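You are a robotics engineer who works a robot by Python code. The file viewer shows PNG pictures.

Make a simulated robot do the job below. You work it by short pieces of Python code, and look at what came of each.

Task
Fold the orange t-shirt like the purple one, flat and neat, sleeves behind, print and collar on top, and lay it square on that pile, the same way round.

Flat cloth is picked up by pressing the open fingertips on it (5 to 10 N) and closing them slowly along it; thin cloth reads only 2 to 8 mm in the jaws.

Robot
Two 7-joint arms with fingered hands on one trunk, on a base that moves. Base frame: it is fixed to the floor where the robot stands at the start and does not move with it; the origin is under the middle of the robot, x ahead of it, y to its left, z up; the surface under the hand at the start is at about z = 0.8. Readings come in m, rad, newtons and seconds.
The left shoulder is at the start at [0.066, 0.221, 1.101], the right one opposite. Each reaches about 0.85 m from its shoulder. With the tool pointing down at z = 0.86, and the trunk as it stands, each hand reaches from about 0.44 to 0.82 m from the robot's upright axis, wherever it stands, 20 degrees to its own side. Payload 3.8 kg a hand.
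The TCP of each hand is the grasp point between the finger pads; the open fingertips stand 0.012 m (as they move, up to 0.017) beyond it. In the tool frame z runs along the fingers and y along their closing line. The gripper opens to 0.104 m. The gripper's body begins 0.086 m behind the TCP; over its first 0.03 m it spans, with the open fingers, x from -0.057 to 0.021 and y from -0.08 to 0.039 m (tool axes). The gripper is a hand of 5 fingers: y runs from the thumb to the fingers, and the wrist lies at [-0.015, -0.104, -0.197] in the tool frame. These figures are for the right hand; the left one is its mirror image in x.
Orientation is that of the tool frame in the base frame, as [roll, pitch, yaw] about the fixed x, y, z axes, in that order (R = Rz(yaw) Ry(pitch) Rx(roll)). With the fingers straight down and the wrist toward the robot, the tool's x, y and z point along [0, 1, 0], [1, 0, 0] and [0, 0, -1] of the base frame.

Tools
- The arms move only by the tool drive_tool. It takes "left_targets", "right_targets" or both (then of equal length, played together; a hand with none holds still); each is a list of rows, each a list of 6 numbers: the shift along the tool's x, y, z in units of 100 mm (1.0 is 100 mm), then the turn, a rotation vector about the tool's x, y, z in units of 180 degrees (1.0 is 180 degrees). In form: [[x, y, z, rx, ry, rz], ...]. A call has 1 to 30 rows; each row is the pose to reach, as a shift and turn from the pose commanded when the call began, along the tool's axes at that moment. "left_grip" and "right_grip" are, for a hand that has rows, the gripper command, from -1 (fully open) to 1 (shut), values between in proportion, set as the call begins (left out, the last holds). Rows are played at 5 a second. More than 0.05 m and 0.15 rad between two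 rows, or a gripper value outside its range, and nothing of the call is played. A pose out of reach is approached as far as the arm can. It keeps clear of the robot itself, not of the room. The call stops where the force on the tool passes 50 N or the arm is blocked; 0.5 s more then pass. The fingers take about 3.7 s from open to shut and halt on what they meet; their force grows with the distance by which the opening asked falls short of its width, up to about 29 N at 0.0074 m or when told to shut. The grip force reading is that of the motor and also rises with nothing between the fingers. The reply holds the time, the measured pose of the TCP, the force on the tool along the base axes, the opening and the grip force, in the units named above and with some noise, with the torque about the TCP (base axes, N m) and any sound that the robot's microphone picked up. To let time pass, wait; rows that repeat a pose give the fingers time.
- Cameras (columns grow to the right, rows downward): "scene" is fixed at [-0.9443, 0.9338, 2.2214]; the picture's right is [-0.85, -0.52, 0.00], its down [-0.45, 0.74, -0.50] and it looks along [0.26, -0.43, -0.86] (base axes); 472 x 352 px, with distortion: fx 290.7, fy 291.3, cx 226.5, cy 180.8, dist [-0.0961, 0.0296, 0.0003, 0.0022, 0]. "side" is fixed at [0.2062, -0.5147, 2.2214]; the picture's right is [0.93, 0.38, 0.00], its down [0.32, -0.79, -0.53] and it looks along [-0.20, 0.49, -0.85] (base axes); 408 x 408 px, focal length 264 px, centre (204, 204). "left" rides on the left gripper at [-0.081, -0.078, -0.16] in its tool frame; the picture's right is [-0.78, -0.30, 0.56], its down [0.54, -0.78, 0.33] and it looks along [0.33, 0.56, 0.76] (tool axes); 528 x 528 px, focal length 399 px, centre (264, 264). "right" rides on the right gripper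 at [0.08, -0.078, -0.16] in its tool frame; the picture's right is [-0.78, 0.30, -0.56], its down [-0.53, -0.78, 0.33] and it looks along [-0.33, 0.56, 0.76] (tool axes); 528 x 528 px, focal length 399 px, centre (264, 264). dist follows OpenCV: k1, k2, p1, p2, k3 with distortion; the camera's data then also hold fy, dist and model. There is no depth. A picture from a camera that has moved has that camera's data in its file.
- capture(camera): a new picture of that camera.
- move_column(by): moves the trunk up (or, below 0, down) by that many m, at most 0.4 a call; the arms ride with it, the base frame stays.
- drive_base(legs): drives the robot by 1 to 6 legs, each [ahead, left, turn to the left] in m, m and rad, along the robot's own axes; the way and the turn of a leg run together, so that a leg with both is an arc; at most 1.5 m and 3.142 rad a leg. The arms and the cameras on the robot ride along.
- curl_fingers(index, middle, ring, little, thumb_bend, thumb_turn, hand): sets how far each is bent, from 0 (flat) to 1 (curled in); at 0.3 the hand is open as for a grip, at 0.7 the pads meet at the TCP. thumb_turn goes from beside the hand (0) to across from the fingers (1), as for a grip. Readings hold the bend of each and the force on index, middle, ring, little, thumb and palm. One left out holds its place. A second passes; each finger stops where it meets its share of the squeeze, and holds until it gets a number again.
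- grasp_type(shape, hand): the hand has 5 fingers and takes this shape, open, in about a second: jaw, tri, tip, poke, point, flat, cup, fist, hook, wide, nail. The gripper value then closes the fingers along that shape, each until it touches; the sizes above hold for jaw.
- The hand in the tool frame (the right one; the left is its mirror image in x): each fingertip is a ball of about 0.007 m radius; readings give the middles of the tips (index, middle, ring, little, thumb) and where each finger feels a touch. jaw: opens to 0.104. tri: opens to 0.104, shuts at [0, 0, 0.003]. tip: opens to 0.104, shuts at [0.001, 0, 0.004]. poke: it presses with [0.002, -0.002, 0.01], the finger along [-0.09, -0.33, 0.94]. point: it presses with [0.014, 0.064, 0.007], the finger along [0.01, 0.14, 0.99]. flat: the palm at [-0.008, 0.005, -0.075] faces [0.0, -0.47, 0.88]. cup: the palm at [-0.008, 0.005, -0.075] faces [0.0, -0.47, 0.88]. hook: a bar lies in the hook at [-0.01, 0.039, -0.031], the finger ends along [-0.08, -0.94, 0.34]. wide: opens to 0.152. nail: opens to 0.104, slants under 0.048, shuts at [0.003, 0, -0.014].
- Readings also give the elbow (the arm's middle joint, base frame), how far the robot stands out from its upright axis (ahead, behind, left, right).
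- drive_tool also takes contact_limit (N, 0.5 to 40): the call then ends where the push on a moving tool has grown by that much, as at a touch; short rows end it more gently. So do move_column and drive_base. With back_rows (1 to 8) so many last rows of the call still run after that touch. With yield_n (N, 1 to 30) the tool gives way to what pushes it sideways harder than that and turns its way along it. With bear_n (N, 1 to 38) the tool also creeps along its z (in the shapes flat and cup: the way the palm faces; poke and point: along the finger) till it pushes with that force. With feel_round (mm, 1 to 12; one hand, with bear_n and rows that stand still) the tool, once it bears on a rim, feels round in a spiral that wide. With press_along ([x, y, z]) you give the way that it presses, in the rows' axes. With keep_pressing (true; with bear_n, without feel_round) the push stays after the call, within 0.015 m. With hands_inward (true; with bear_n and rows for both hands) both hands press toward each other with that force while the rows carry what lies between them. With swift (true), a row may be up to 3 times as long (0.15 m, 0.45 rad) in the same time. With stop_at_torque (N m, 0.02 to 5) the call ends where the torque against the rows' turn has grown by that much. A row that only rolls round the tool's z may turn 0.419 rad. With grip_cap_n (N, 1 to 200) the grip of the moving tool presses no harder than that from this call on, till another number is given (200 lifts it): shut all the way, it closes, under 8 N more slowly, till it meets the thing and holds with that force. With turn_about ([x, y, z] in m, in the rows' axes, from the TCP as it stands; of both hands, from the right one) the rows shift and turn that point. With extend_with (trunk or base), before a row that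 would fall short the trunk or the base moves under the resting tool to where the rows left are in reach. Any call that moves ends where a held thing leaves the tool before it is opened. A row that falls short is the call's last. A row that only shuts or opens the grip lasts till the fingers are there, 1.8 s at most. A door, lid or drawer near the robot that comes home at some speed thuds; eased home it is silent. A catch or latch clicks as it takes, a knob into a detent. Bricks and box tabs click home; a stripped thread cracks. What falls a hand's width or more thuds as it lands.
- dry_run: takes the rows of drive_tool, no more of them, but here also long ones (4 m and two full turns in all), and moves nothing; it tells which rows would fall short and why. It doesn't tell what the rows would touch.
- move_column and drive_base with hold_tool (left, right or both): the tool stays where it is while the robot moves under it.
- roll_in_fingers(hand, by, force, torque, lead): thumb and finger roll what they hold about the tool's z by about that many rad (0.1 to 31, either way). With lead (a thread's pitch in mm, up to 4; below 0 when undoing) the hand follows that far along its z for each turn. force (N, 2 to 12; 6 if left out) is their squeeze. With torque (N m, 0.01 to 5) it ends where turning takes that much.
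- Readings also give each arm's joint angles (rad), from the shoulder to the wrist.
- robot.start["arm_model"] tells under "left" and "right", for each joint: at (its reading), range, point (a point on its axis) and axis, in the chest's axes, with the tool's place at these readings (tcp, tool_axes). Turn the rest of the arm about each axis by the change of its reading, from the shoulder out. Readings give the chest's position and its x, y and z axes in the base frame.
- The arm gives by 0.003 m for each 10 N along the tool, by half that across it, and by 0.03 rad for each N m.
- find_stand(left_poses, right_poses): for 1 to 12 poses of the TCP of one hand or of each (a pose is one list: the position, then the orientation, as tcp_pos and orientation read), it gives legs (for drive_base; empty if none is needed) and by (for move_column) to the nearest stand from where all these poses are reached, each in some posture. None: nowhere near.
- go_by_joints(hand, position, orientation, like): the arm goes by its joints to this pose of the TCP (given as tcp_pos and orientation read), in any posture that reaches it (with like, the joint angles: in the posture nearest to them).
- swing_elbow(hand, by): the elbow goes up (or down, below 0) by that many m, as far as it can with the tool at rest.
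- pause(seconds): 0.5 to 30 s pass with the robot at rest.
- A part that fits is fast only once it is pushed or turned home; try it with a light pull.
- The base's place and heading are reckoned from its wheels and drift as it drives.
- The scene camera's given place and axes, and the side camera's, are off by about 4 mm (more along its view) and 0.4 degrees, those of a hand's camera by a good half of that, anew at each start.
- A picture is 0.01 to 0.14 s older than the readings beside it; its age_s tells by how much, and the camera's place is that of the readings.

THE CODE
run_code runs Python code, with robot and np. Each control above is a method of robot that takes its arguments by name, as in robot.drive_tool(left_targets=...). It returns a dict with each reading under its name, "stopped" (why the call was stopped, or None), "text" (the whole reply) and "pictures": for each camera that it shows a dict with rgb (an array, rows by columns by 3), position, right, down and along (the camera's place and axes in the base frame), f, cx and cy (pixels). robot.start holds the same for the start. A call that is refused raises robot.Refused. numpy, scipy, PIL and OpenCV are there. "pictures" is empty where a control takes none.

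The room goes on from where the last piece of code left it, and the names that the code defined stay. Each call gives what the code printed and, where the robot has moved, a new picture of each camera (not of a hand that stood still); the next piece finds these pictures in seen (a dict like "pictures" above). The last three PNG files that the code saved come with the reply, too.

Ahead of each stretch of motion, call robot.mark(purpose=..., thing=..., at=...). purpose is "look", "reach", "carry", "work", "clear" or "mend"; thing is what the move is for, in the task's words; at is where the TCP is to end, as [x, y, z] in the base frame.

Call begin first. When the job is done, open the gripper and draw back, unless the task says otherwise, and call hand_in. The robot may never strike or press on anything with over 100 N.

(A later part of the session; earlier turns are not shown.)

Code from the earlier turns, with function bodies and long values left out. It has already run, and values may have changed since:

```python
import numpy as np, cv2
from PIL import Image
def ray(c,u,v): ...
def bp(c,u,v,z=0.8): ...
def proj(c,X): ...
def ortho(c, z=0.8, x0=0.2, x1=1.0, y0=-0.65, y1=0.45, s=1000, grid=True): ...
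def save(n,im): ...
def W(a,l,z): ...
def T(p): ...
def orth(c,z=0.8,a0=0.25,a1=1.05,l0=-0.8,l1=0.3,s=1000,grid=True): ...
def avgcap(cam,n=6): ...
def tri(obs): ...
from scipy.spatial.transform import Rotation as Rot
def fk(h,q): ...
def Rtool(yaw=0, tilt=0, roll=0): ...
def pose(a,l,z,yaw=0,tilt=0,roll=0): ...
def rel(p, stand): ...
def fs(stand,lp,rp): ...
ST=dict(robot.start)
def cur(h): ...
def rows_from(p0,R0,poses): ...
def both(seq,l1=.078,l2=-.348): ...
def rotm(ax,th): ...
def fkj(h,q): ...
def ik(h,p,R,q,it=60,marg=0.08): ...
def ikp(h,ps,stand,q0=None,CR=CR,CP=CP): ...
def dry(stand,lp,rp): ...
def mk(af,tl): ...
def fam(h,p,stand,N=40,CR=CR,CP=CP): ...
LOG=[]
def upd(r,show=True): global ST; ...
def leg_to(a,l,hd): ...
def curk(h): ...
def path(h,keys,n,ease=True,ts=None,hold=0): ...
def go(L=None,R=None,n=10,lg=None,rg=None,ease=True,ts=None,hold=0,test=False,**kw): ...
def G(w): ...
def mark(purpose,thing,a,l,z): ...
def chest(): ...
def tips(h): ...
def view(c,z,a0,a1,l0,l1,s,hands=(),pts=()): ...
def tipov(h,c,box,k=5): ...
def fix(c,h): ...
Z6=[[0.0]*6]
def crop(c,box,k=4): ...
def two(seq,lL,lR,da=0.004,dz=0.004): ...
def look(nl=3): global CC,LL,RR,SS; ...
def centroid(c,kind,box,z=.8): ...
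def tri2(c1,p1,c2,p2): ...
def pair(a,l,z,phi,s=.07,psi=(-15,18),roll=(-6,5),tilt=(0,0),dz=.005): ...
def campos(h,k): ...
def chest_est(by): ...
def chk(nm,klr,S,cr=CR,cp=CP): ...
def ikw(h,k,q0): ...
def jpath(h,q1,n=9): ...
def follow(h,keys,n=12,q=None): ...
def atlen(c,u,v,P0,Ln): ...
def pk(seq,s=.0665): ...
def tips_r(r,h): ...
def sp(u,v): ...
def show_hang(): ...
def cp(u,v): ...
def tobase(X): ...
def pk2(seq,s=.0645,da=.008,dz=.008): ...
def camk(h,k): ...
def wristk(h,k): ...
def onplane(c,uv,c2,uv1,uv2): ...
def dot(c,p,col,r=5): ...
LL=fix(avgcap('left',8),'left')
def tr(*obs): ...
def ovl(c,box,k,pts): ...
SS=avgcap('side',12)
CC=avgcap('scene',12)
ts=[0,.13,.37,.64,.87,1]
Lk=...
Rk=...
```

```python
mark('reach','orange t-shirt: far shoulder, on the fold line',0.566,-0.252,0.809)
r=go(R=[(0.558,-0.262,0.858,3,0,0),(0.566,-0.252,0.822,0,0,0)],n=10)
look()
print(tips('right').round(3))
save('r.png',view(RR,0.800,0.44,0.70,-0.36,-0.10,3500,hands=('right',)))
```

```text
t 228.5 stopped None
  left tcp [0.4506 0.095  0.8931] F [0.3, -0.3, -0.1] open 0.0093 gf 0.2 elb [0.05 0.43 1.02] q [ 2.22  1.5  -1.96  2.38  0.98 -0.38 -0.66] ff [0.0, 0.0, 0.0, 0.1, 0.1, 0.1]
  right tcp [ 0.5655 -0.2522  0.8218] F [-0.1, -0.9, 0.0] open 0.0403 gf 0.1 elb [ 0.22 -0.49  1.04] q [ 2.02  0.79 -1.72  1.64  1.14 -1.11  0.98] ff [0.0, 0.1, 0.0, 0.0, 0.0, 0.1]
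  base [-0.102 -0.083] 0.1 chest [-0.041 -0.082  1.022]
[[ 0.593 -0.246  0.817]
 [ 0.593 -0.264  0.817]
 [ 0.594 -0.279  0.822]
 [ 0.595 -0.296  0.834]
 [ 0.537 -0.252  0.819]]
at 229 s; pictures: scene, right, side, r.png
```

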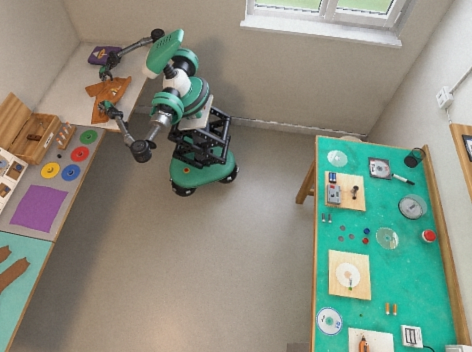

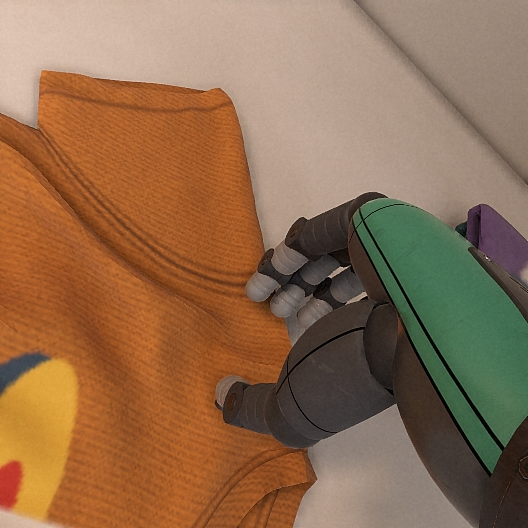

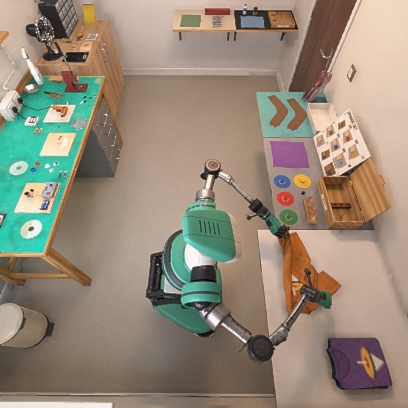

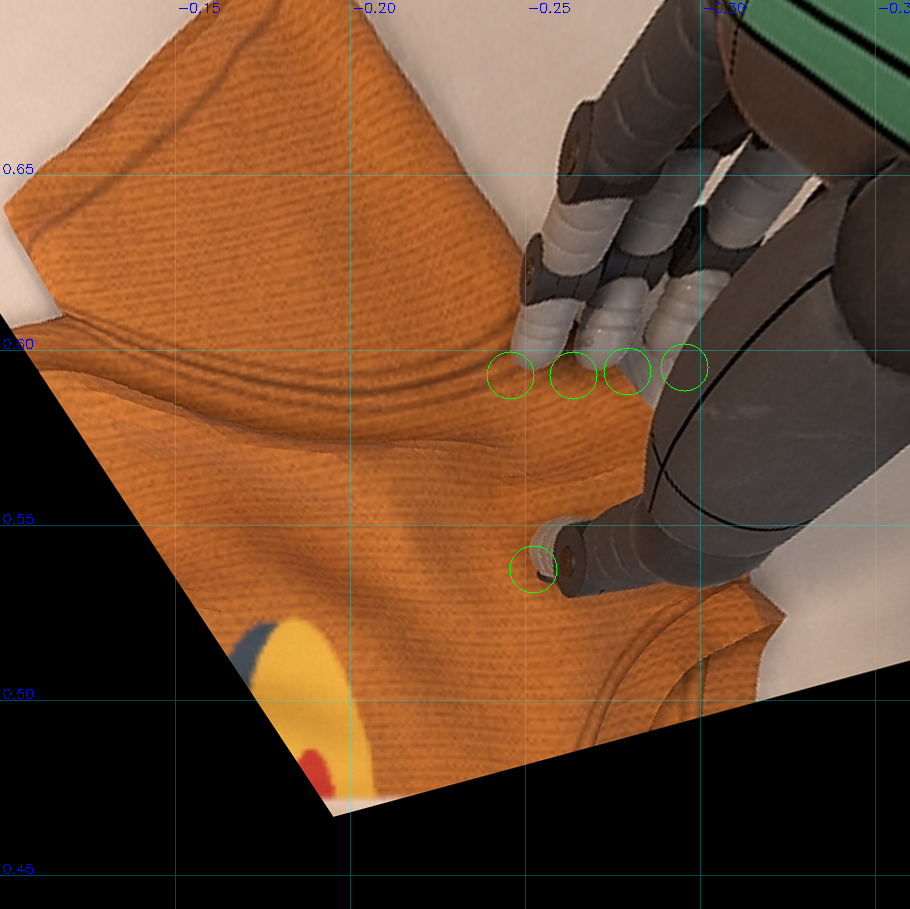

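```python
prev=np.array(Image.open('b.png'))[:,528:,:3].copy()
def recam(c,r_now,r_old,h,rgb):
    p1,R1=np.array(r_now[h+'_tcp_pos']),Rot.from_euler('xyz',r_now[h+'_orientation'])
    p0,R0=np.array(r_old[h+'_tcp_pos']),Rot.from_euler('xyz',r_old[h+'_orientation'])
    D=R0*R1.inv();o=dict(c);o['rgb']=rgb;o['position']=p0+D.apply(np.array(c['position'])-p1)
    for k in('right','down','along'): o[k]=D.apply(np.array(c[k]))
    return o
RP=recam(RR,LOG[-1],LOG[-2],'right',prev)
def hmap(c1,c2,a0,a1,l0,l1,zs,s=2000,w=9,shift=(0,0)):
    best=[]
    for z in zs:
        A=orth(c1,z,a0,a1,l0,l1,s,False).astype('f4').mean(2);B=orth(c2,z,a0+shift[0],a1+shift[0],l0+shift[1],l1+shift[1],s,False).astype('f4').mean(2)
        hgt=min(A.shape[0],B.shape[0]);wd=min(A.shape[1],B.shape[1]);A=A[:hgt,:wd];B=B[:hgt,:wd]
        f=lambda X:cv2.GaussianBlur(X,(0,0),1.2)-cv2.GaussianBlur(X,(0,0),6)
        A,B=f(A),f(B);g=lambda X:cv2.GaussianBlur(X,(0,0),w)
        best.append(g(A*B)/np.sqrt(g(A*A)*g(B*B)+1e-3))
    return np.array(best)
zs=np.arange(0.792,0.83,0.001)
res=[]
for da in np.arange(-0.003,0.0031,0.001):
    for dl in np.arange(-0.003,0.0031,0.001):
        C=hmap(RR,RP,0.49,0.64,-0.25,-0.17,zs[::2],1500,7,(da,dl));res.append((C.max(0).mean(),da,dl))
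res.sort(reverse=True);print(np.round(res[:6],4))
sh=res[0][1:]
C=hmap(RR,RP,0.46,0.68,-0.33,-0.11,zs,2000,9,sh);Hm=zs[C.argmax(0)]
im=cv2.applyColorMap((np.clip((Hm-0.795)/0.03,0,1)*255).astype('u1'),cv2.COLORMAP_JET)[...,::-1].copy();im[C.max(0)<0.35]=0
o=orth(RR,0.803,0.46,0.68,-0.33,-0.11,2000)
save('h.png',cv2.resize(np.hstack([im,o[:im.shape[0]]]),None,fx=1.6,fy=1.6))
```

```text
[[ 0.7777 -0.001  -0.001 ]
 [ 0.7613 -0.001   0.    ]
 [ 0.7579 -0.002  -0.003 ]
 [ 0.7443 -0.001  -0.002 ]
 [ 0.7301 -0.002  -0.002 ]
 [ 0.72    0.      0.001 ]]
at 229 s; pictures: h.png
```

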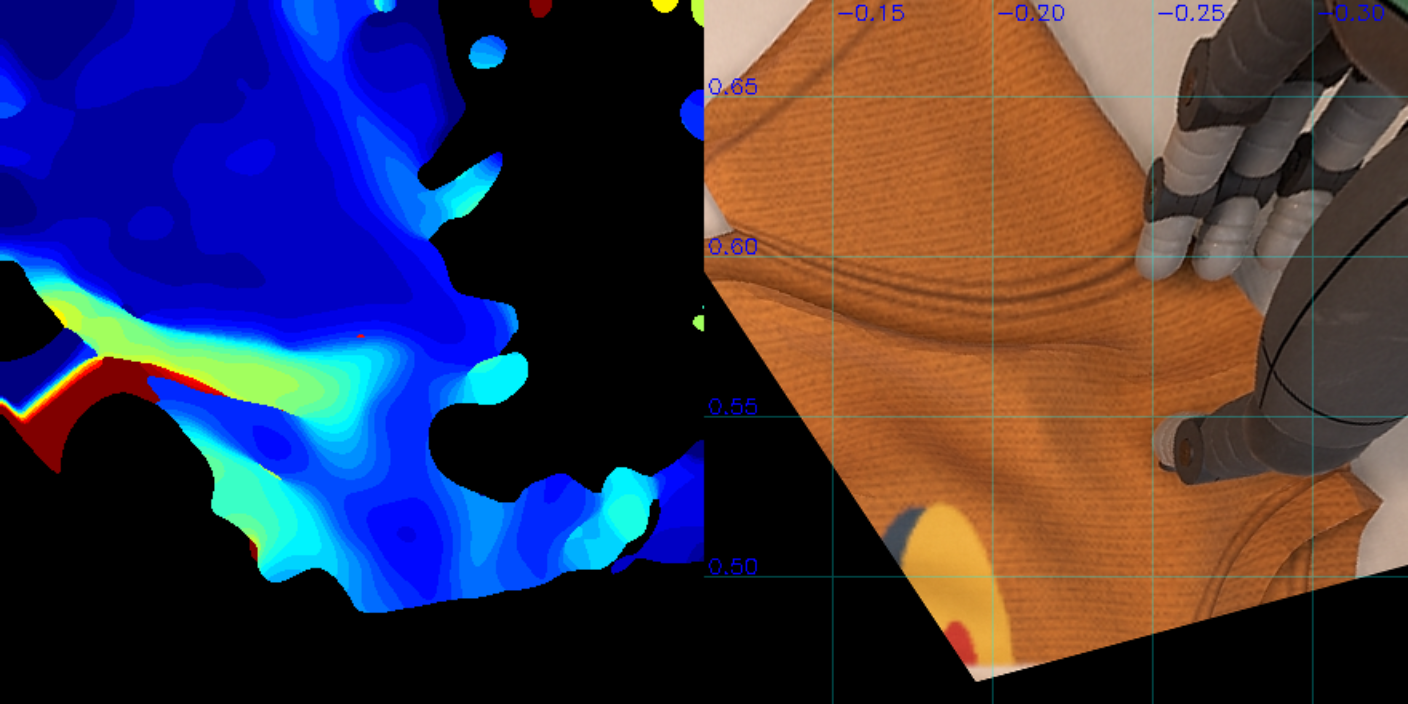

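```python
r=go(R=[(0.565,-0.266,0.816,8,0,0)],n=4)
r=upd(robot.drive_tool(right_targets=Z6*4,bear_n=7))
r=upd(robot.drive_tool(right_targets=Z6*8,right_grip=1,bear_n=7))
print(np.round(ST['right_fingertips'],4))
look()
save('r.png',view(RR,0.800,0.44,0.72,-0.36,-0.10,3200))
save('s.png',view(SS,0.803,0.3,0.95,-0.7,0.25,1100))
```

```text
t 229.6 stopped None
  left tcp [0.4505 0.0951 0.8931] F [0.3, -0.3, -0.2] open 0.0093 gf 0.1 elb [0.05 0.43 1.02] q [ 2.22  1.5  -1.96  2.38  0.98 -0.38 -0.66] ff [0.1, 0.1, 0.0, 0.0, 0.0, 0.0]
  right tcp [ 0.5656 -0.2657  0.8163] F [-0.1, -0.6, -0.3] open 0.0403 gf 0.0 elb [ 0.21 -0.51  1.03] q [ 2.    0.86 -1.7   1.64  1.2  -1.01  0.78] ff [0.0, 0.0, 0.0, 0.0, 0.0, 0.0]
  base [-0.102 -0.083] 0.1 chest [-0.041 -0.082  1.022]
t 230.7 stopped None
  left tcp [0.4501 0.0953 0.8936] F [0.1, -0.3, -0.2] open 0.0093 gf 0.0 elb [0.05 0.43 1.02] q [ 2.22  1.5  -1.96  2.38  0.98 -0.38 -0.66] ff [0.0, 0.0, 0.0, 0.0, 0.0, 0.0]
  right tcp [ 0.5651 -0.2655  0.8076] F [0.0, -0.8, 5.7] open 0.0403 gf 0.0 elb [ 0.21 -0.5   1.03] q [ 1.98  0.86 -1.71  1.64  1.18 -0.99  0.79] ff [0.0, 0.0, 0.0, 0.1, 0.0, 0.0]
  base [-0.102 -0.083] 0.1 chest [-0.042 -0.082  1.023]
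t 234.5 stopped None
  left tcp [0.4498 0.0954 0.8936] F [0.2, -0.3, -0.2] open 0.0093 gf 0.1 elb [0.05 0.43 1.02] q [ 2.22  1.5  -1.96  2.38  0.98 -0.38 -0.66] ff [0.1, 0.0, 0.0, 0.0, 0.0, 0.0]
  right tcp [ 0.5654 -0.2654  0.8078] F [-0.7, -1.7, 6.5] open 0.0 gf 29.3 elb [ 0.21 -0.5   1.03] q [ 1.98  0.86 -1.71  1.64  1.18 -0.99  0.79] ff [0.1, 0.0, 0.0, 0.0, 0.0, 0.0]
  base [-0.102 -0.083] 0.1 chest [-0.042 -0.082  1.023]
[[ 0.0064  0.0038  0.0035]
 [-0.0125  0.0065  0.0042]
 [-0.0282  0.0009  0.0003]
 [-0.0434  0.0018 -0.0122]
 [-0.0005 -0.0104  0.0031]]
at 236 s; pictures: scene, right, side, r.png, s.png
```

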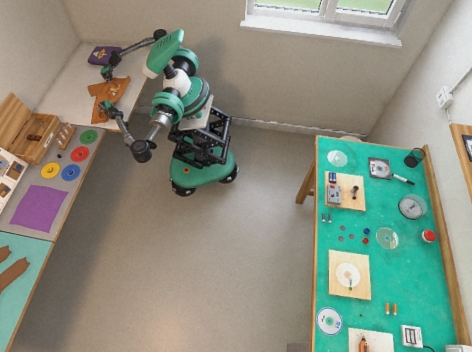

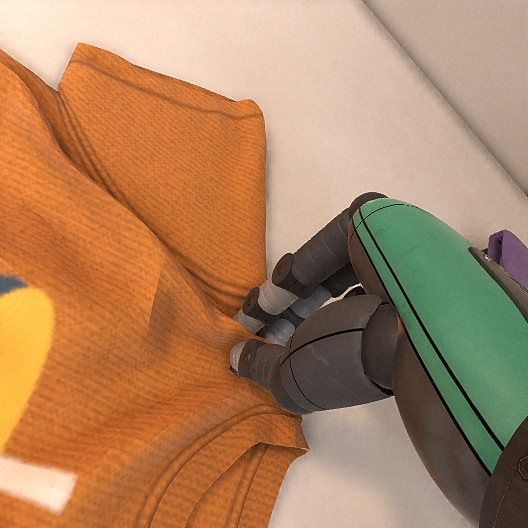

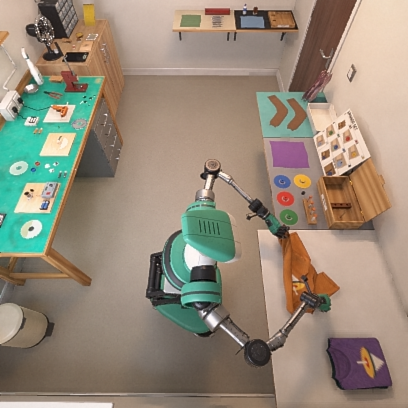

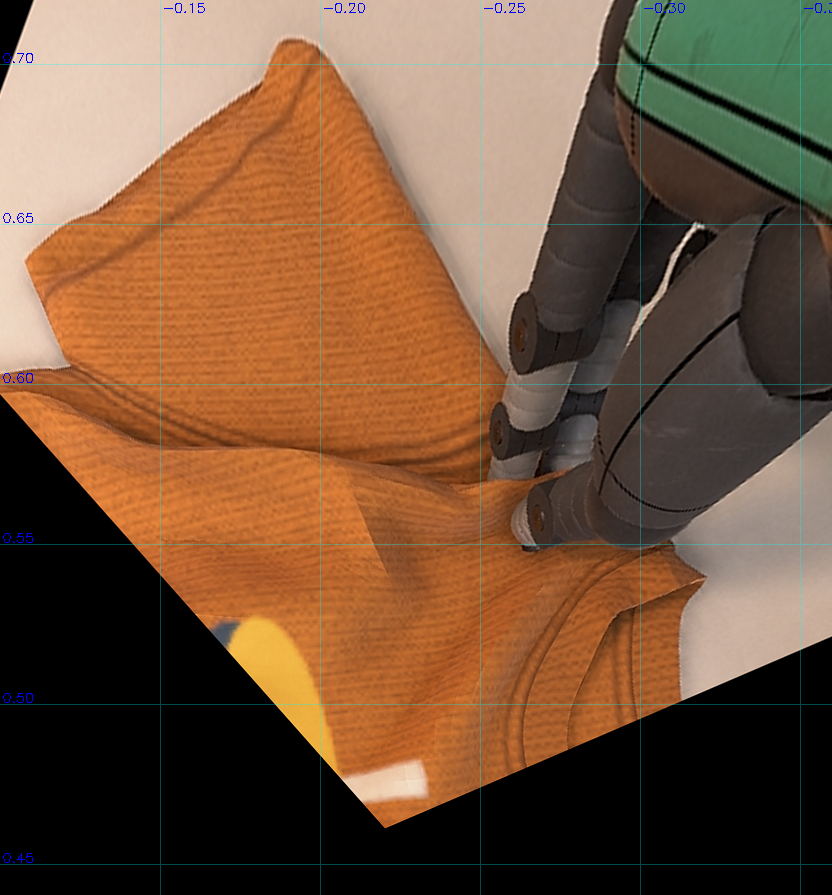

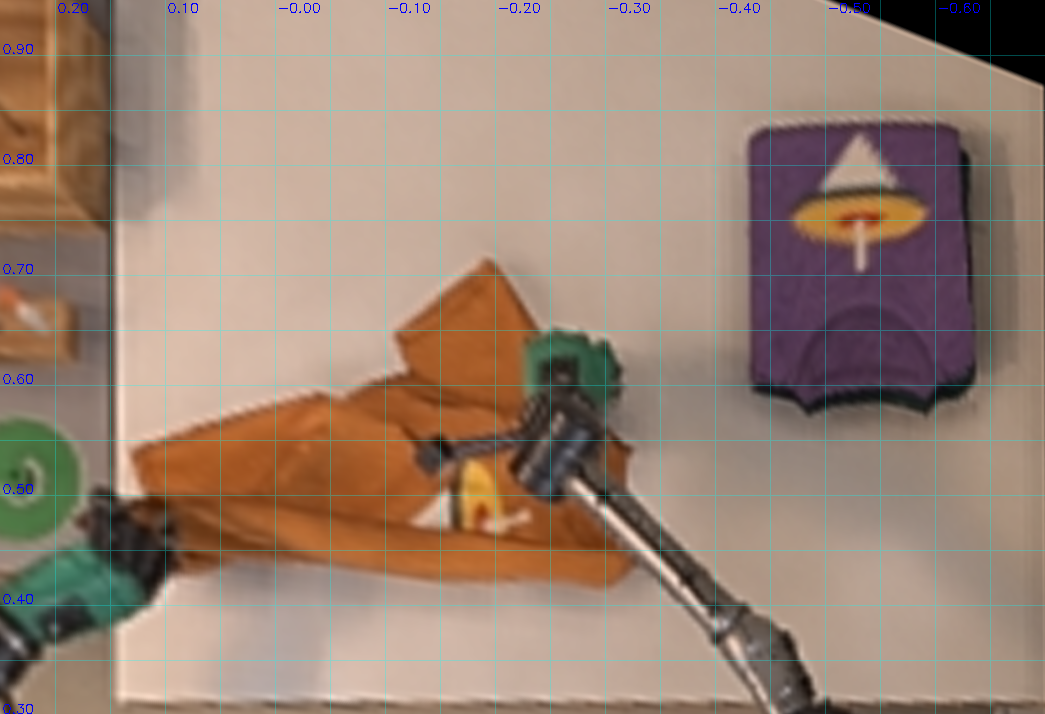

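```python
mark('mend','orange t-shirt: draw the far side flat',0.655,-0.295,0.822)
r=go(R=[(0.58,-0.27,0.82,6,0,0),(0.655,-0.295,0.822,0,0,0)],n=10)
look()
save('b.png',np.hstack([LL['rgb'],RR['rgb']]))
save('s.png',view(SS,0.803,0.3,0.95,-0.7,0.25,1100))
```

```text
t 238.1 stopped None
  left tcp [0.4509 0.0949 0.8933] F [1.4, -1.1, -0.2] open 0.0093 gf 0.0 elb [0.05 0.43 1.02] q [ 2.22  1.5  -1.96  2.38  0.98 -0.38 -0.66] ff [0.0, 0.0, 0.0, 0.1, 0.0, 0.0]
  right tcp [ 0.6552 -0.2948  0.8168] F [-1.5, 0.0, -0.1] open 0.0 gf 29.4 elb [ 0.25 -0.45  1.02] q [ 1.94  0.61 -1.65  1.14  1.26 -1.    0.63] ff [0.0, 0.1, 0.0, 0.1, 0.0, 0.0]
  base [-0.102 -0.083] 0.1 chest [-0.041 -0.082  1.022]
at 238 s; pictures: scene, right, side, b.png, s.png
```

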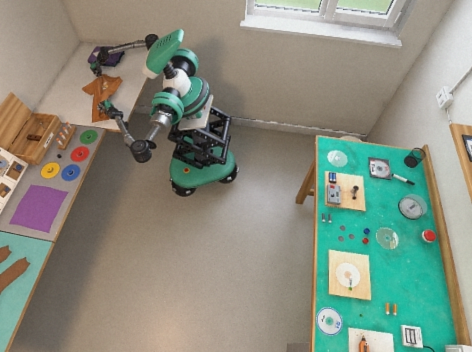

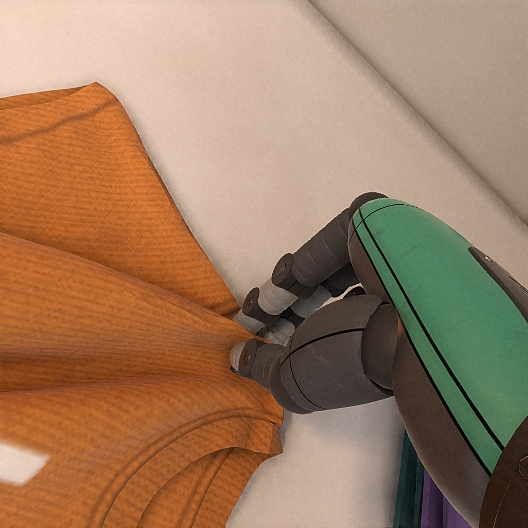

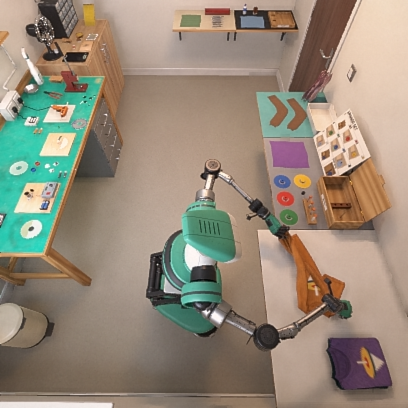

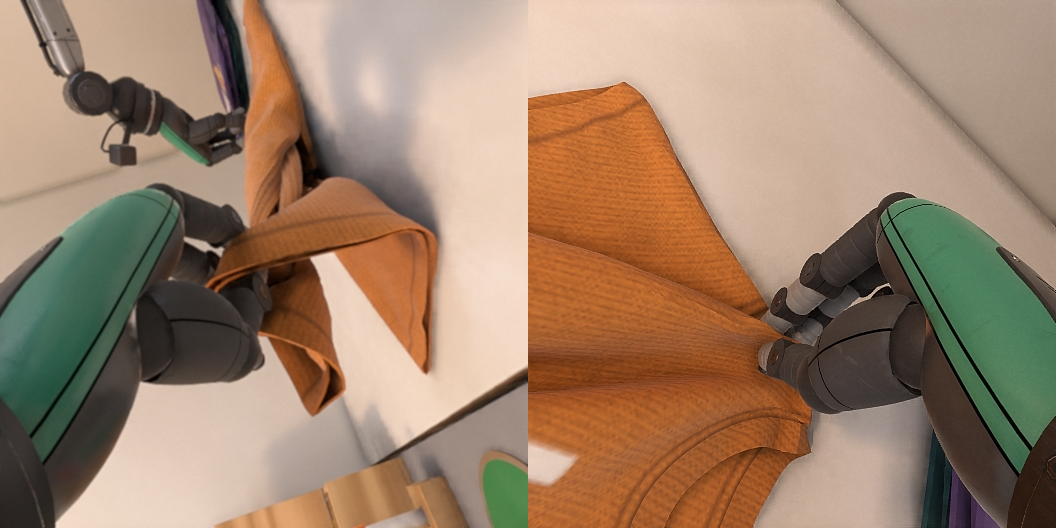

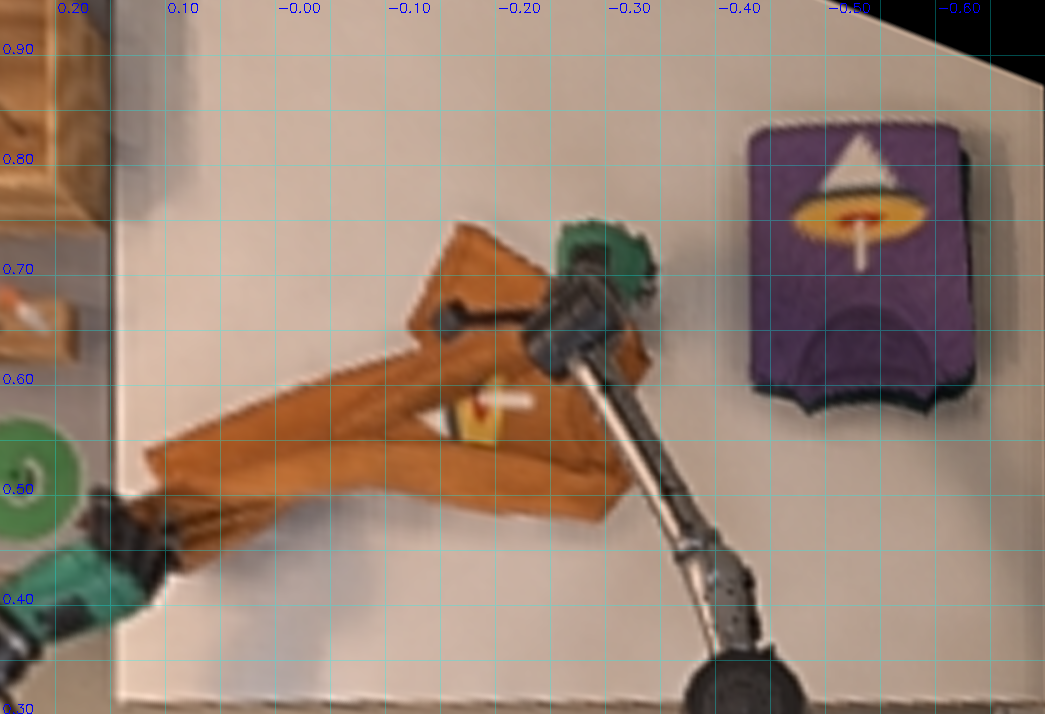

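```python
Lk=[(0.44,0.11,0.93,-80,0,52),(0.45,0.12,0.97,-45,4,28),(0.49,0.10,0.95,5,6,4)]
go(L=Lk,n=24,test=True)
q,e=follow('left',Lk,24);print(q.round(2),e)
mark('clear','orange t-shirt: let go of the near hem',0.44,0.11,0.93)
r=upd(robot.drive_tool(left_targets=Z6*5,left_grip=G(0.045)))
print(ST['left_bend'])
look()
save('b.png',LL['rgb'])
save('s.png',view(SS,0.803,0.3,0.8,-0.45,0.25,1500))
```

```text
DRY: every row is in reach
[ 2.42  0.93 -1.8   1.97  1.23 -1.36  1.14] 0.0001993794178495871
t 240.4 stopped None
  left tcp [0.4507 0.095  0.8932] F [0.2, -0.2, 0.1] open 0.0468 gf 0.0 elb [0.05 0.43 1.02] q [ 2.22  1.5  -1.96  2.38  0.98 -0.38 -0.66] ff [0.1, 0.1, 0.0, 0.0, 0.1, 0.0]
  right tcp [ 0.6553 -0.2946  0.8165] F [-0.1, -0.9, -0.4] open 0.0 gf 28.8 elb [ 0.25 -0.45  1.02] q [ 1.94  0.61 -1.64  1.13  1.26 -1.    0.62] ff [0.0, 0.0, 0.1, 0.0, 0.0, 0.0]
  base [-0.102 -0.083] 0.1 chest [-0.041 -0.082  1.022]
[0.53, 0.52, 0.52, 0.53, 0.51, 1.0]
at 240 s; pictures: scene, left, side, b.png, s.png
```

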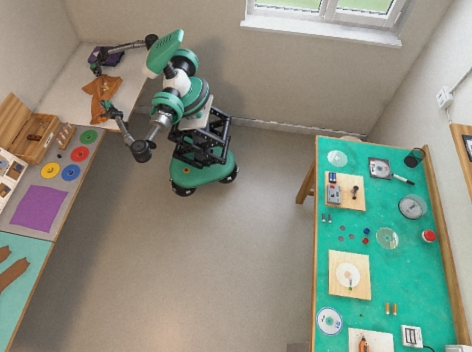

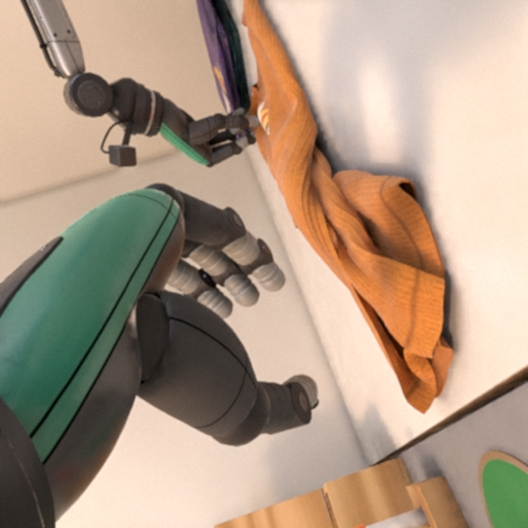

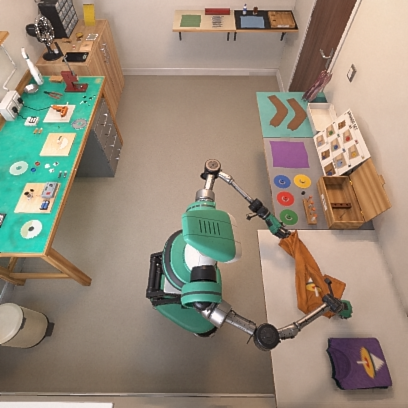

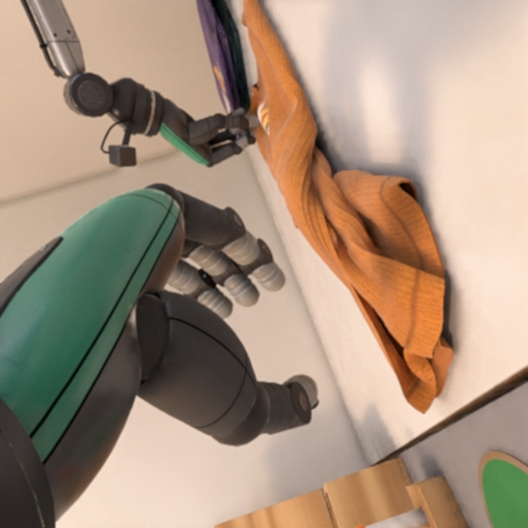

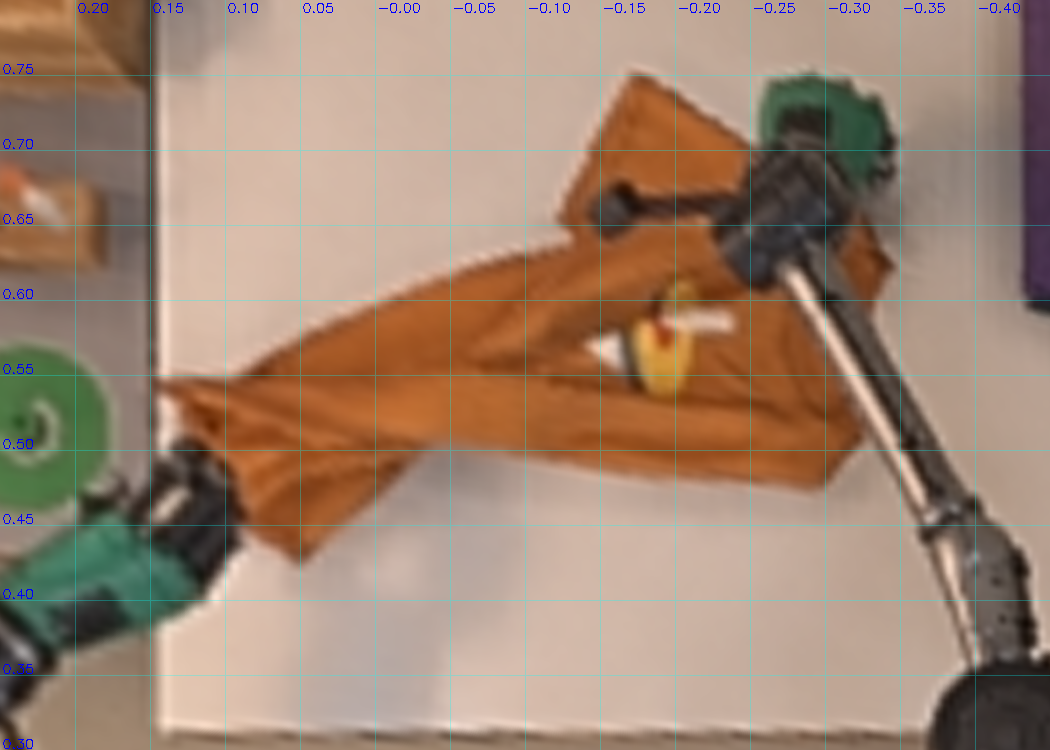

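```python
Lk=[(0.445,0.115,0.945,-72,5,45),(0.45,0.12,0.975,-40,20,8),(0.455,0.11,0.955,-28,38,-40),(0.46,0.095,0.935,-25,45,-72)]
Rk=[(0.645,-0.275,0.90,3,8,0),(0.62,-0.21,1.07,10,35,-5),(0.59,-0.13,1.26,16,60,-12),(0.58,-0.10,1.36,20,70,-15)]
tt=[0,.2,.5,.8,1]
go(L=Lk,R=Rk,n=30,test=True,ts=tt)
for h,K in(('left',Lk),('right',Rk)):
    q,e=follow(h,K,30);cR,cP=chest();print(h,q.round(2),round(e,4),'elb',T(cR@fkj(h,q)[2][3]+cP).round(2),'wr',wristk(h,K[-1]).round(2),'cam',campos(h,K[-1]).round(2))
c=camk('left',Lk[-1]);print([np.round(proj(c,W(*p))) for p in[(0.58,-0.1,0.92),(0.58,-0.1,0.84),(0.58,-0.1,1.05),(0.6,0,0.92),(0.55,-0.2,0.9)]])
def steps(h,K,n,ts=None,ease=True):
    P=path(h,K,n,ease,ts);p0,R0=cur(h);ps=np.array([p0]+[p[:3] for p in P]);Rs=[R0]+[Rot.from_euler('xyz',p[3:]) for p in P]
    return np.linalg.norm(np.diff(ps,axis=0),axis=1).max().round(3),max((Rs[i].inv()*Rs[i+1]).magnitude() for i in range(n)).round(3)
print(steps('left',Lk,30,tt),steps('right',Rk,30,tt))
```

```text
DRY: every row is in reach
left [ 2.12  1.56 -2.03  2.25  2.21  0.19  0.49] 0.0009 elb [0.03 0.43 1.  ] wr [0.3  0.25 0.94] cam [0.32 0.19 1.03]
right [ 2.46  0.52 -1.38  1.4   0.71 -0.62  0.79] 0.0003 elb [ 0.22 -0.42  1.16] wr [ 0.38 -0.2   1.33] cam [ 0.39 -0.09  1.32]
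[array([404., 326.]), array([351., 381.]), array([509., 217.]), array([318., 275.]), array([471., 392.])]
Traceback (most recent call last):
  File "code120", line 11, in <module>
    print(steps('left',Lk,30,tt),steps('right',Rk,30,tt))
          ~~~~~^^^^^^^^^^^^^^^^^
  File "code120", line 10, in steps
    return np.linalg.norm(np.diff(ps,axis=0),axis=1).max().round(3),max((Rs[i].inv()*Rs[i+1]).magnitude() for i in range(n)).round(3)
                                                                    ^^^^^^^^^^^^^^^^^^^^^^^^^^^^^^^^^^^^^^^^^^^^^^^^^^^^^^^^^^^^^^
AttributeError: 'float' object has no attribute 'round'
at 240 s; pictures: scene, side
```

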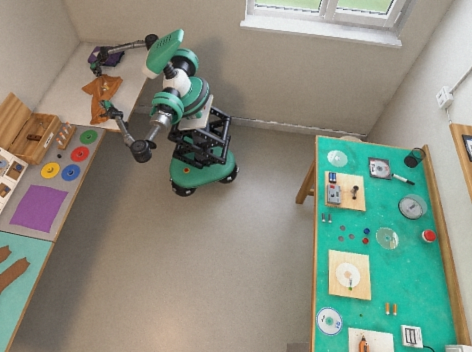

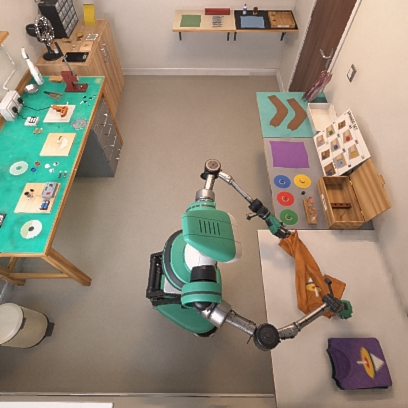

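```python
def steps(h,K,n,ts=None,ease=True):
    P=path(h,K,n,ease,ts);p0,R0=cur(h);ps=np.array([p0]+[p[:3] for p in P]);Rs=[R0]+[Rot.from_euler('xyz',p[3:]) for p in P]
    return round(np.linalg.norm(np.diff(ps,axis=0),axis=1).max(),3),round(max((Rs[i].inv()*Rs[i+1]).magnitude() for i in range(n)),3)
def rep(h,K,n=30,q=None):
    q,e=follow(h,K,n,q);cR,cP=chest();print(h,q.round(2),round(e,4),'elb',T(cR@fkj(h,q)[2][3]+cP).round(2),'wr',wristk(h,K[-1]).round(2),'cam',campos(h,K[-1]).round(2));return q
for end in[(0.48,0.08,0.94,-35,25,-45),(0.48,0.08,0.94,-40,30,-30),(0.49,0.07,0.94,-30,25,-60)]:
    Lk=[(0.45,0.11,0.94,-76,3,46),(0.46,0.11,0.97,-55,12,15),(0.47,0.095,0.955,(end[3]-55)/2+5,20,(end[5]+15)/2-5),end]
    rep('left',Lk);c=camk('left',end);print([np.round(proj(c,W(*p))) for p in[(0.58,-0.1,0.92),(0.58,-0.1,0.84),(0.58,-0.1,1.05),(0.6,0,0.92),(0.55,-0.2,0.9)]],steps('left',Lk,28,tt))
print(steps('right',Rk,28,tt))
```

```text
left [ 2.1   1.31 -1.77  1.86  2.5  -0.53 -0.1 ] 0.0004 elb [0.1  0.41 1.03] wr [0.4  0.27 1.02] cam [0.38 0.18 1.08]
[array([357., 212.]), array([339., 282.]), array([398.,  53.]), array([255., 227.]), array([439., 222.])] (np.float64(0.008), 0.134)
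left [ 2.14  1.33 -1.78  1.93  2.33 -0.47 -0.18] 0.0004 elb [0.09 0.42 1.03] wr [0.38 0.26 1.04] cam [0.35 0.16 1.07]
[array([356., 203.]), array([360., 277.]), array([348.,  41.]), array([256., 242.]), array([447., 192.])] (np.float64(0.008), 0.128)
left [ 1.99  1.3  -1.74  1.85  2.72 -0.43 -0.1 ] 0.0005 elb [0.1  0.41 1.02] wr [0.4  0.27 0.99] cam [0.4  0.19 1.07]
[array([359., 250.]), array([321., 313.]), array([444., 108.]), array([260., 237.]), array([431., 280.])] (np.float64(0.008), 0.158)
(np.float64(0.043), 0.111)
at 240 s; pictures: none, as the robot has not moved
```

```python
end=(0.48,0.09,0.94,-35,25,-45)
Lk=[(0.45,0.11,0.94,-76,3,46),(0.46,0.115,0.97,-55,12,15),(0.47,0.10,0.955,-40,20,-20),end]
mark('mend','orange t-shirt: lift it by the shoulder so that the hem hangs open',0.58,-0.10,1.36)
r=go(L=Lk,R=Rk,n=28,ts=tt,hold=2,lg=G(0.06))
look()
save('b.png',np.hstack([LL['rgb'],RR['rgb']]))
save('s.png',np.hstack([crop(SS,(275,215,395,325),6),crop(CC,(20,20,140,130),6)]))
```

```text
t 246.6 stopped None
  left tcp [0.48   0.0896 0.9399] F [-0.4, 0.1, -0.3] open 0.058 gf 0.0 elb [0.1  0.42 1.02] q [ 2.09  1.33 -1.76  1.85  2.52 -0.55 -0.13] ff [0.0, 0.0, 0.1, 0.1, 0.0, 0.1]
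  right tcp [ 0.5804 -0.1007  1.3605] F [-0.3, -0.9, -1.2] open 0.0 gf 28.5 elb [ 0.22 -0.43  1.16] q [ 2.48  0.52 -1.4   1.4   0.72 -0.61  0.81] ff [0.0, 0.0, 0.0, 0.0, 0.0, 0.1]
  base [-0.102 -0.083] 0.1 chest [-0.041 -0.082  1.022]
at 248 s; pictures: scene, right, left, side, b.png, s.png
```

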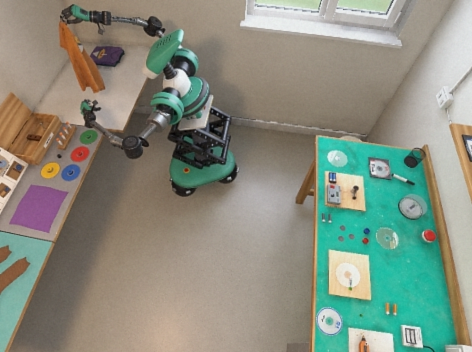

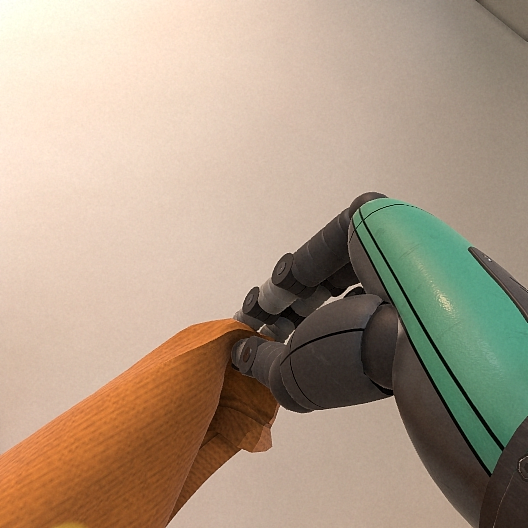

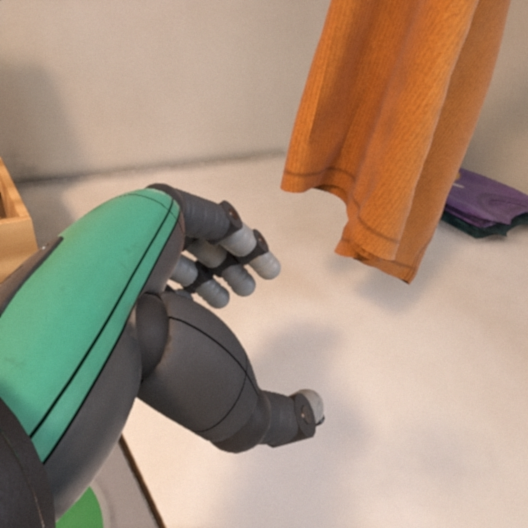

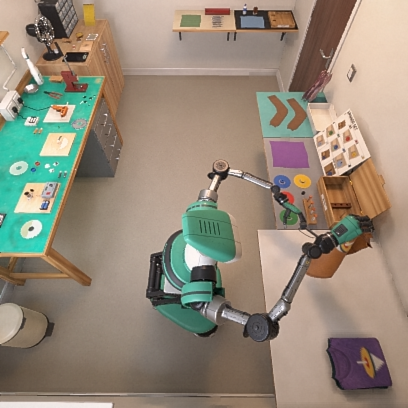

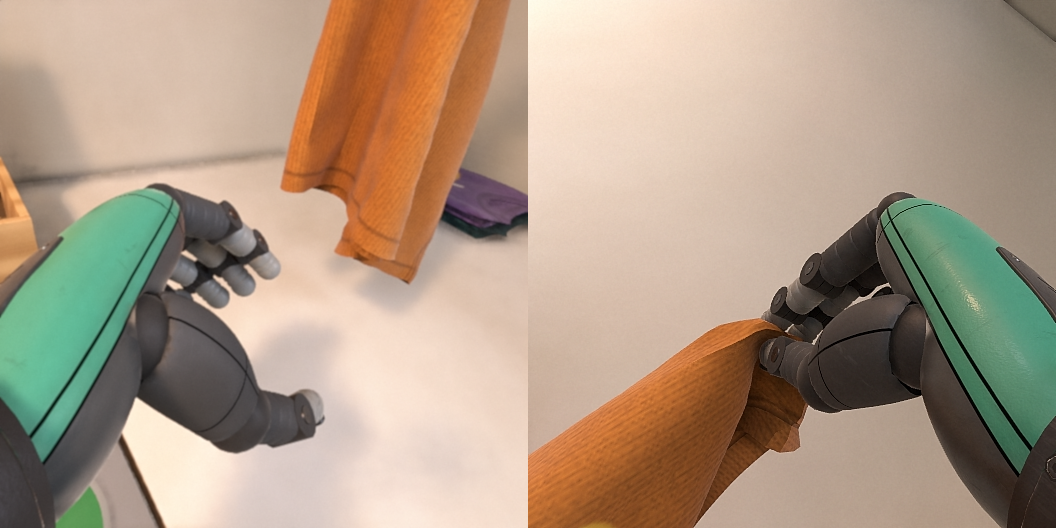

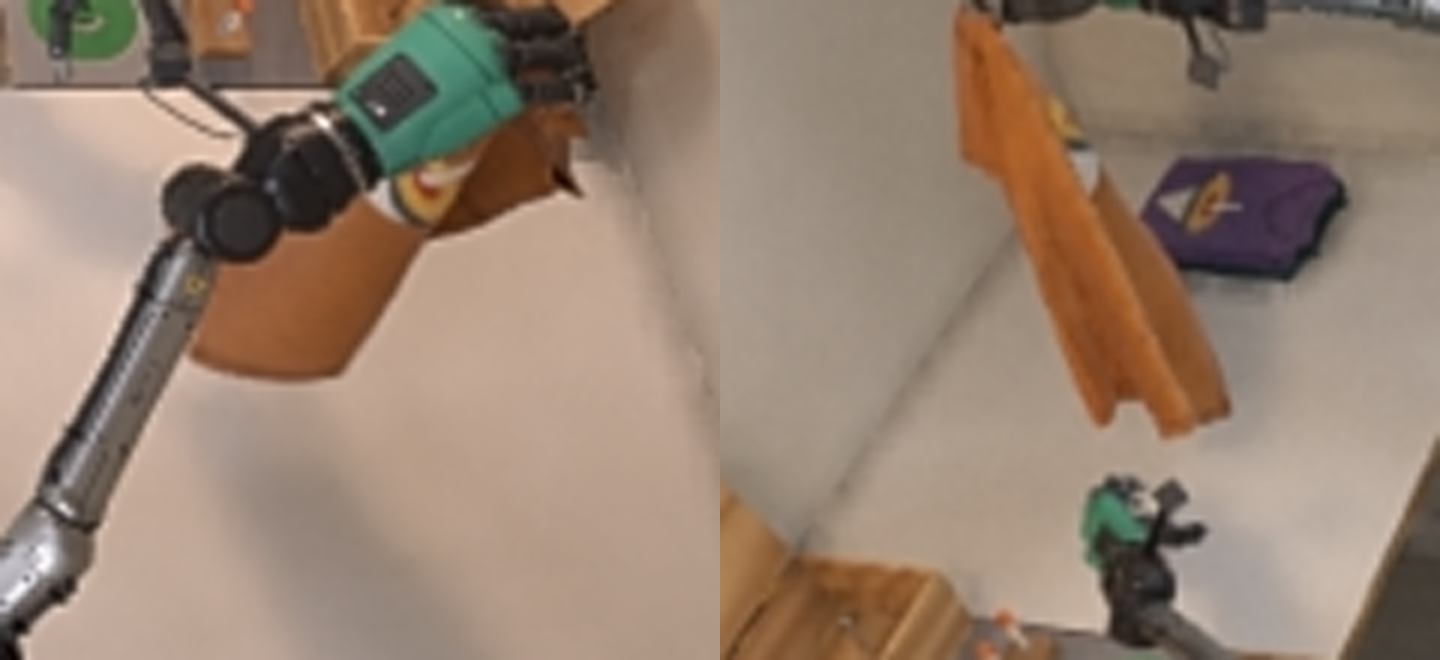

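```python
look()
save('b.png',crop(LL,(260,0,528,300),3.6))
save('s.png',crop(CC,(55,20,115,105),11))
# scene-camera bias from the left fingertips
print([np.round(proj(CC,W(*t)),1) for t in tips('left')[[0,4]]],[np.round(proj(CC,W(*t)),1) for t in tips('right')[[0,4]]])
for z in(0.88,0.9,0.92,0.94,0.96): print(z,T(bp(LL,283,189,z)).round(3),np.round(proj(CC,bp(LL,283,189,z)),1),np.linalg.norm(T(bp(LL,283,189,z))-curk('right')[:3]).round(3))
```

```text
[array([ 91.6, 102.4]), array([101.2, 109.3])] [array([63.5, 24.5]), array([65.8, 25.2])]
0.88 [ 0.716 -0.116  0.88 ] [79.7 87.4] 0.499
0.9 [ 0.681 -0.084  0.9  ] [81.1 88.9] 0.472
0.92 [ 0.646 -0.052  0.92 ] [82.6 90.4] 0.448
0.94 [ 0.611 -0.02   0.94 ] [84.2 92. ] 0.429
0.96 [0.576 0.012 0.96 ] [85.8 93.6] 0.416
at 248 s; pictures: b.png, s.png
```

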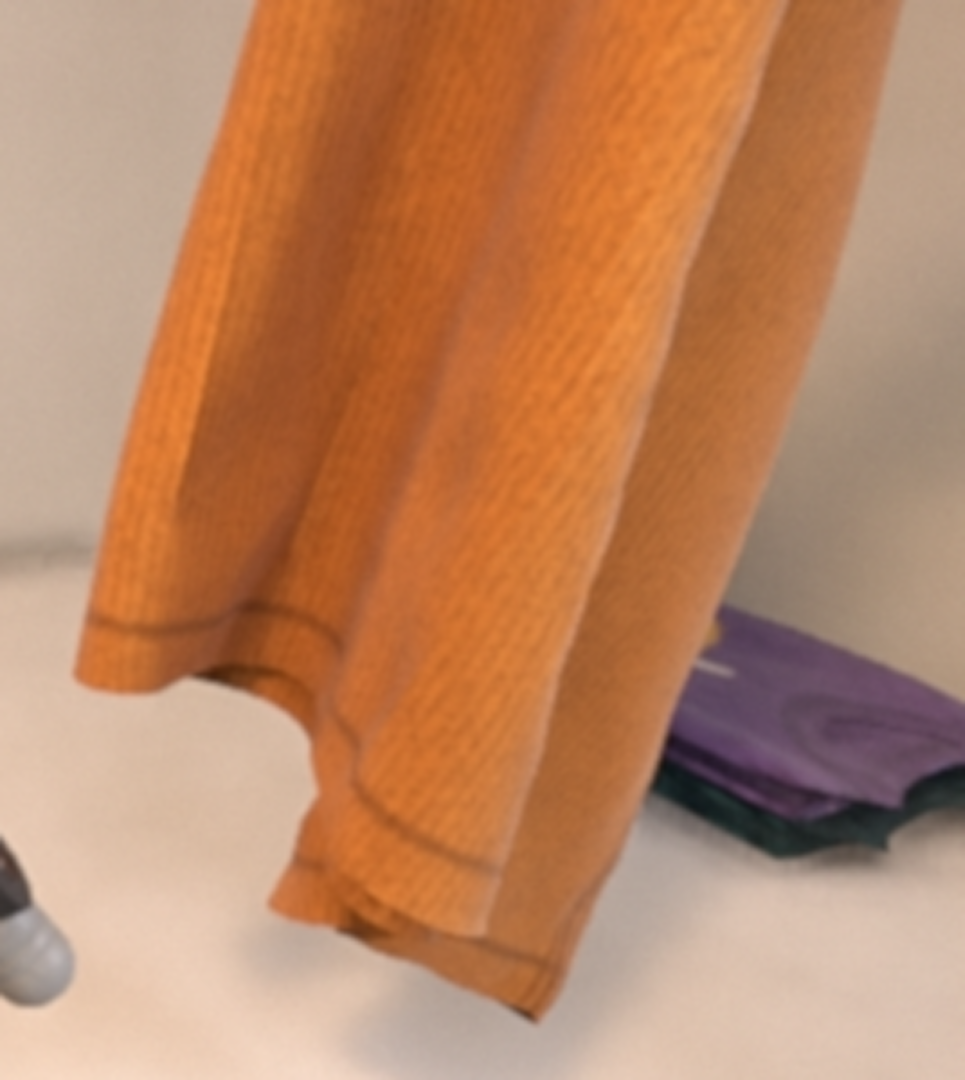

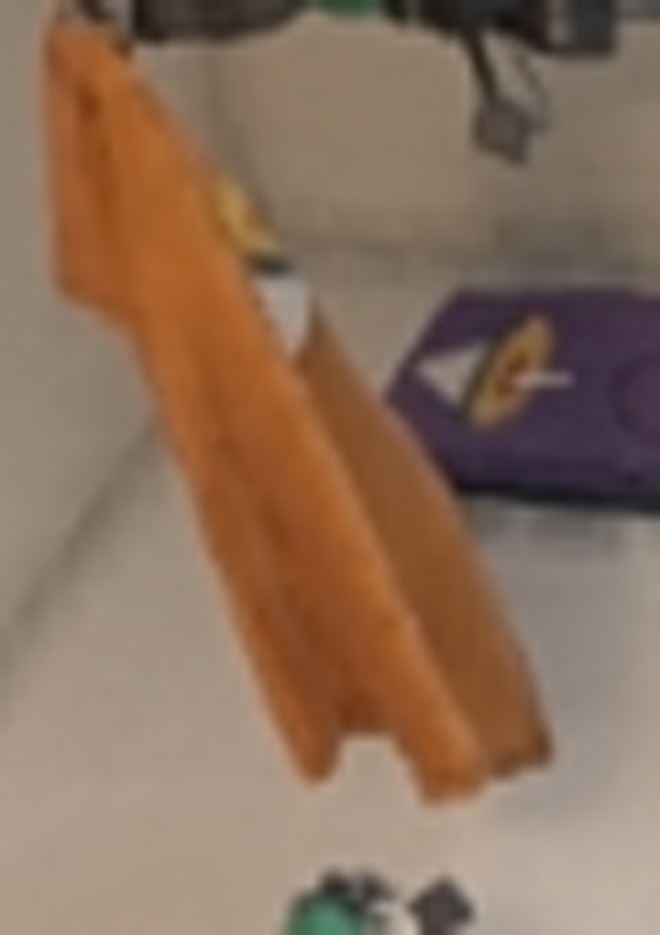

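```python
L1=LL
kp=(0.595,0.055,0.975,-5,8,-88)
Lk=[(0.54,0.085,0.96,-20,17,-68),kp]
rep('left',Lk);rep('left',Lk+[(0.60,-0.035,0.975,-5,8,-90)]);print(steps('left',Lk,14))
mark('mend','orange t-shirt: take the far hem corner',0.60,-0.035,0.975)
r=go(L=Lk,n=14,lg=G(0.05))
look()
save('b.png',crop(LL,(150,0,528,480),2.3))
```

```text
left [ 1.54  0.99 -1.22  1.49  2.78 -0.42  0.15] 0.0001 elb [0.17 0.37 0.96] wr [0.48 0.25 0.97] cam [0.51 0.21 1.06]
code43:9: UserWarning: Gimbal lock detected. Setting third angle to zero since it is not possible to uniquely determine all angles.
  for p in path(h,keys,n): q,e,pts=ik(h,cR.T@(np.array(p[:3])-cP),cR.T@Rot.from_euler('xyz',p[3:]).as_matrix(),q)
left [ 1.59  0.83 -1.29  1.52  2.75 -0.22  0.19] 0.0001 elb [0.21 0.33 0.95] wr [0.49 0.16 0.96] cam [0.51 0.12 1.06]
(np.float64(0.015), 0.097)
t 251.1 stopped None
  left tcp [0.5947 0.0554 0.9751] F [-0.2, -0.3, -0.3] open 0.0499 gf 0.0 elb [0.17 0.37 0.95] q [ 1.49  0.98 -1.14  1.49  2.68 -0.43  0.22] ff [0.0, 0.0, 0.0, 0.1, 0.0, 0.0]
  right tcp [ 0.5802 -0.1009  1.3611] F [-0.2, -0.7, -0.9] open 0.0 gf 29.1 elb [ 0.22 -0.42  1.16] q [ 2.48  0.52 -1.4   1.4   0.72 -0.61  0.81] ff [0.0, 0.1, 0.1, 0.1, 0.0, 0.1]
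  base [-0.102 -0.083] 0.1 chest [-0.041 -0.082  1.022]
at 251 s; pictures: scene, left, side, b.png
```

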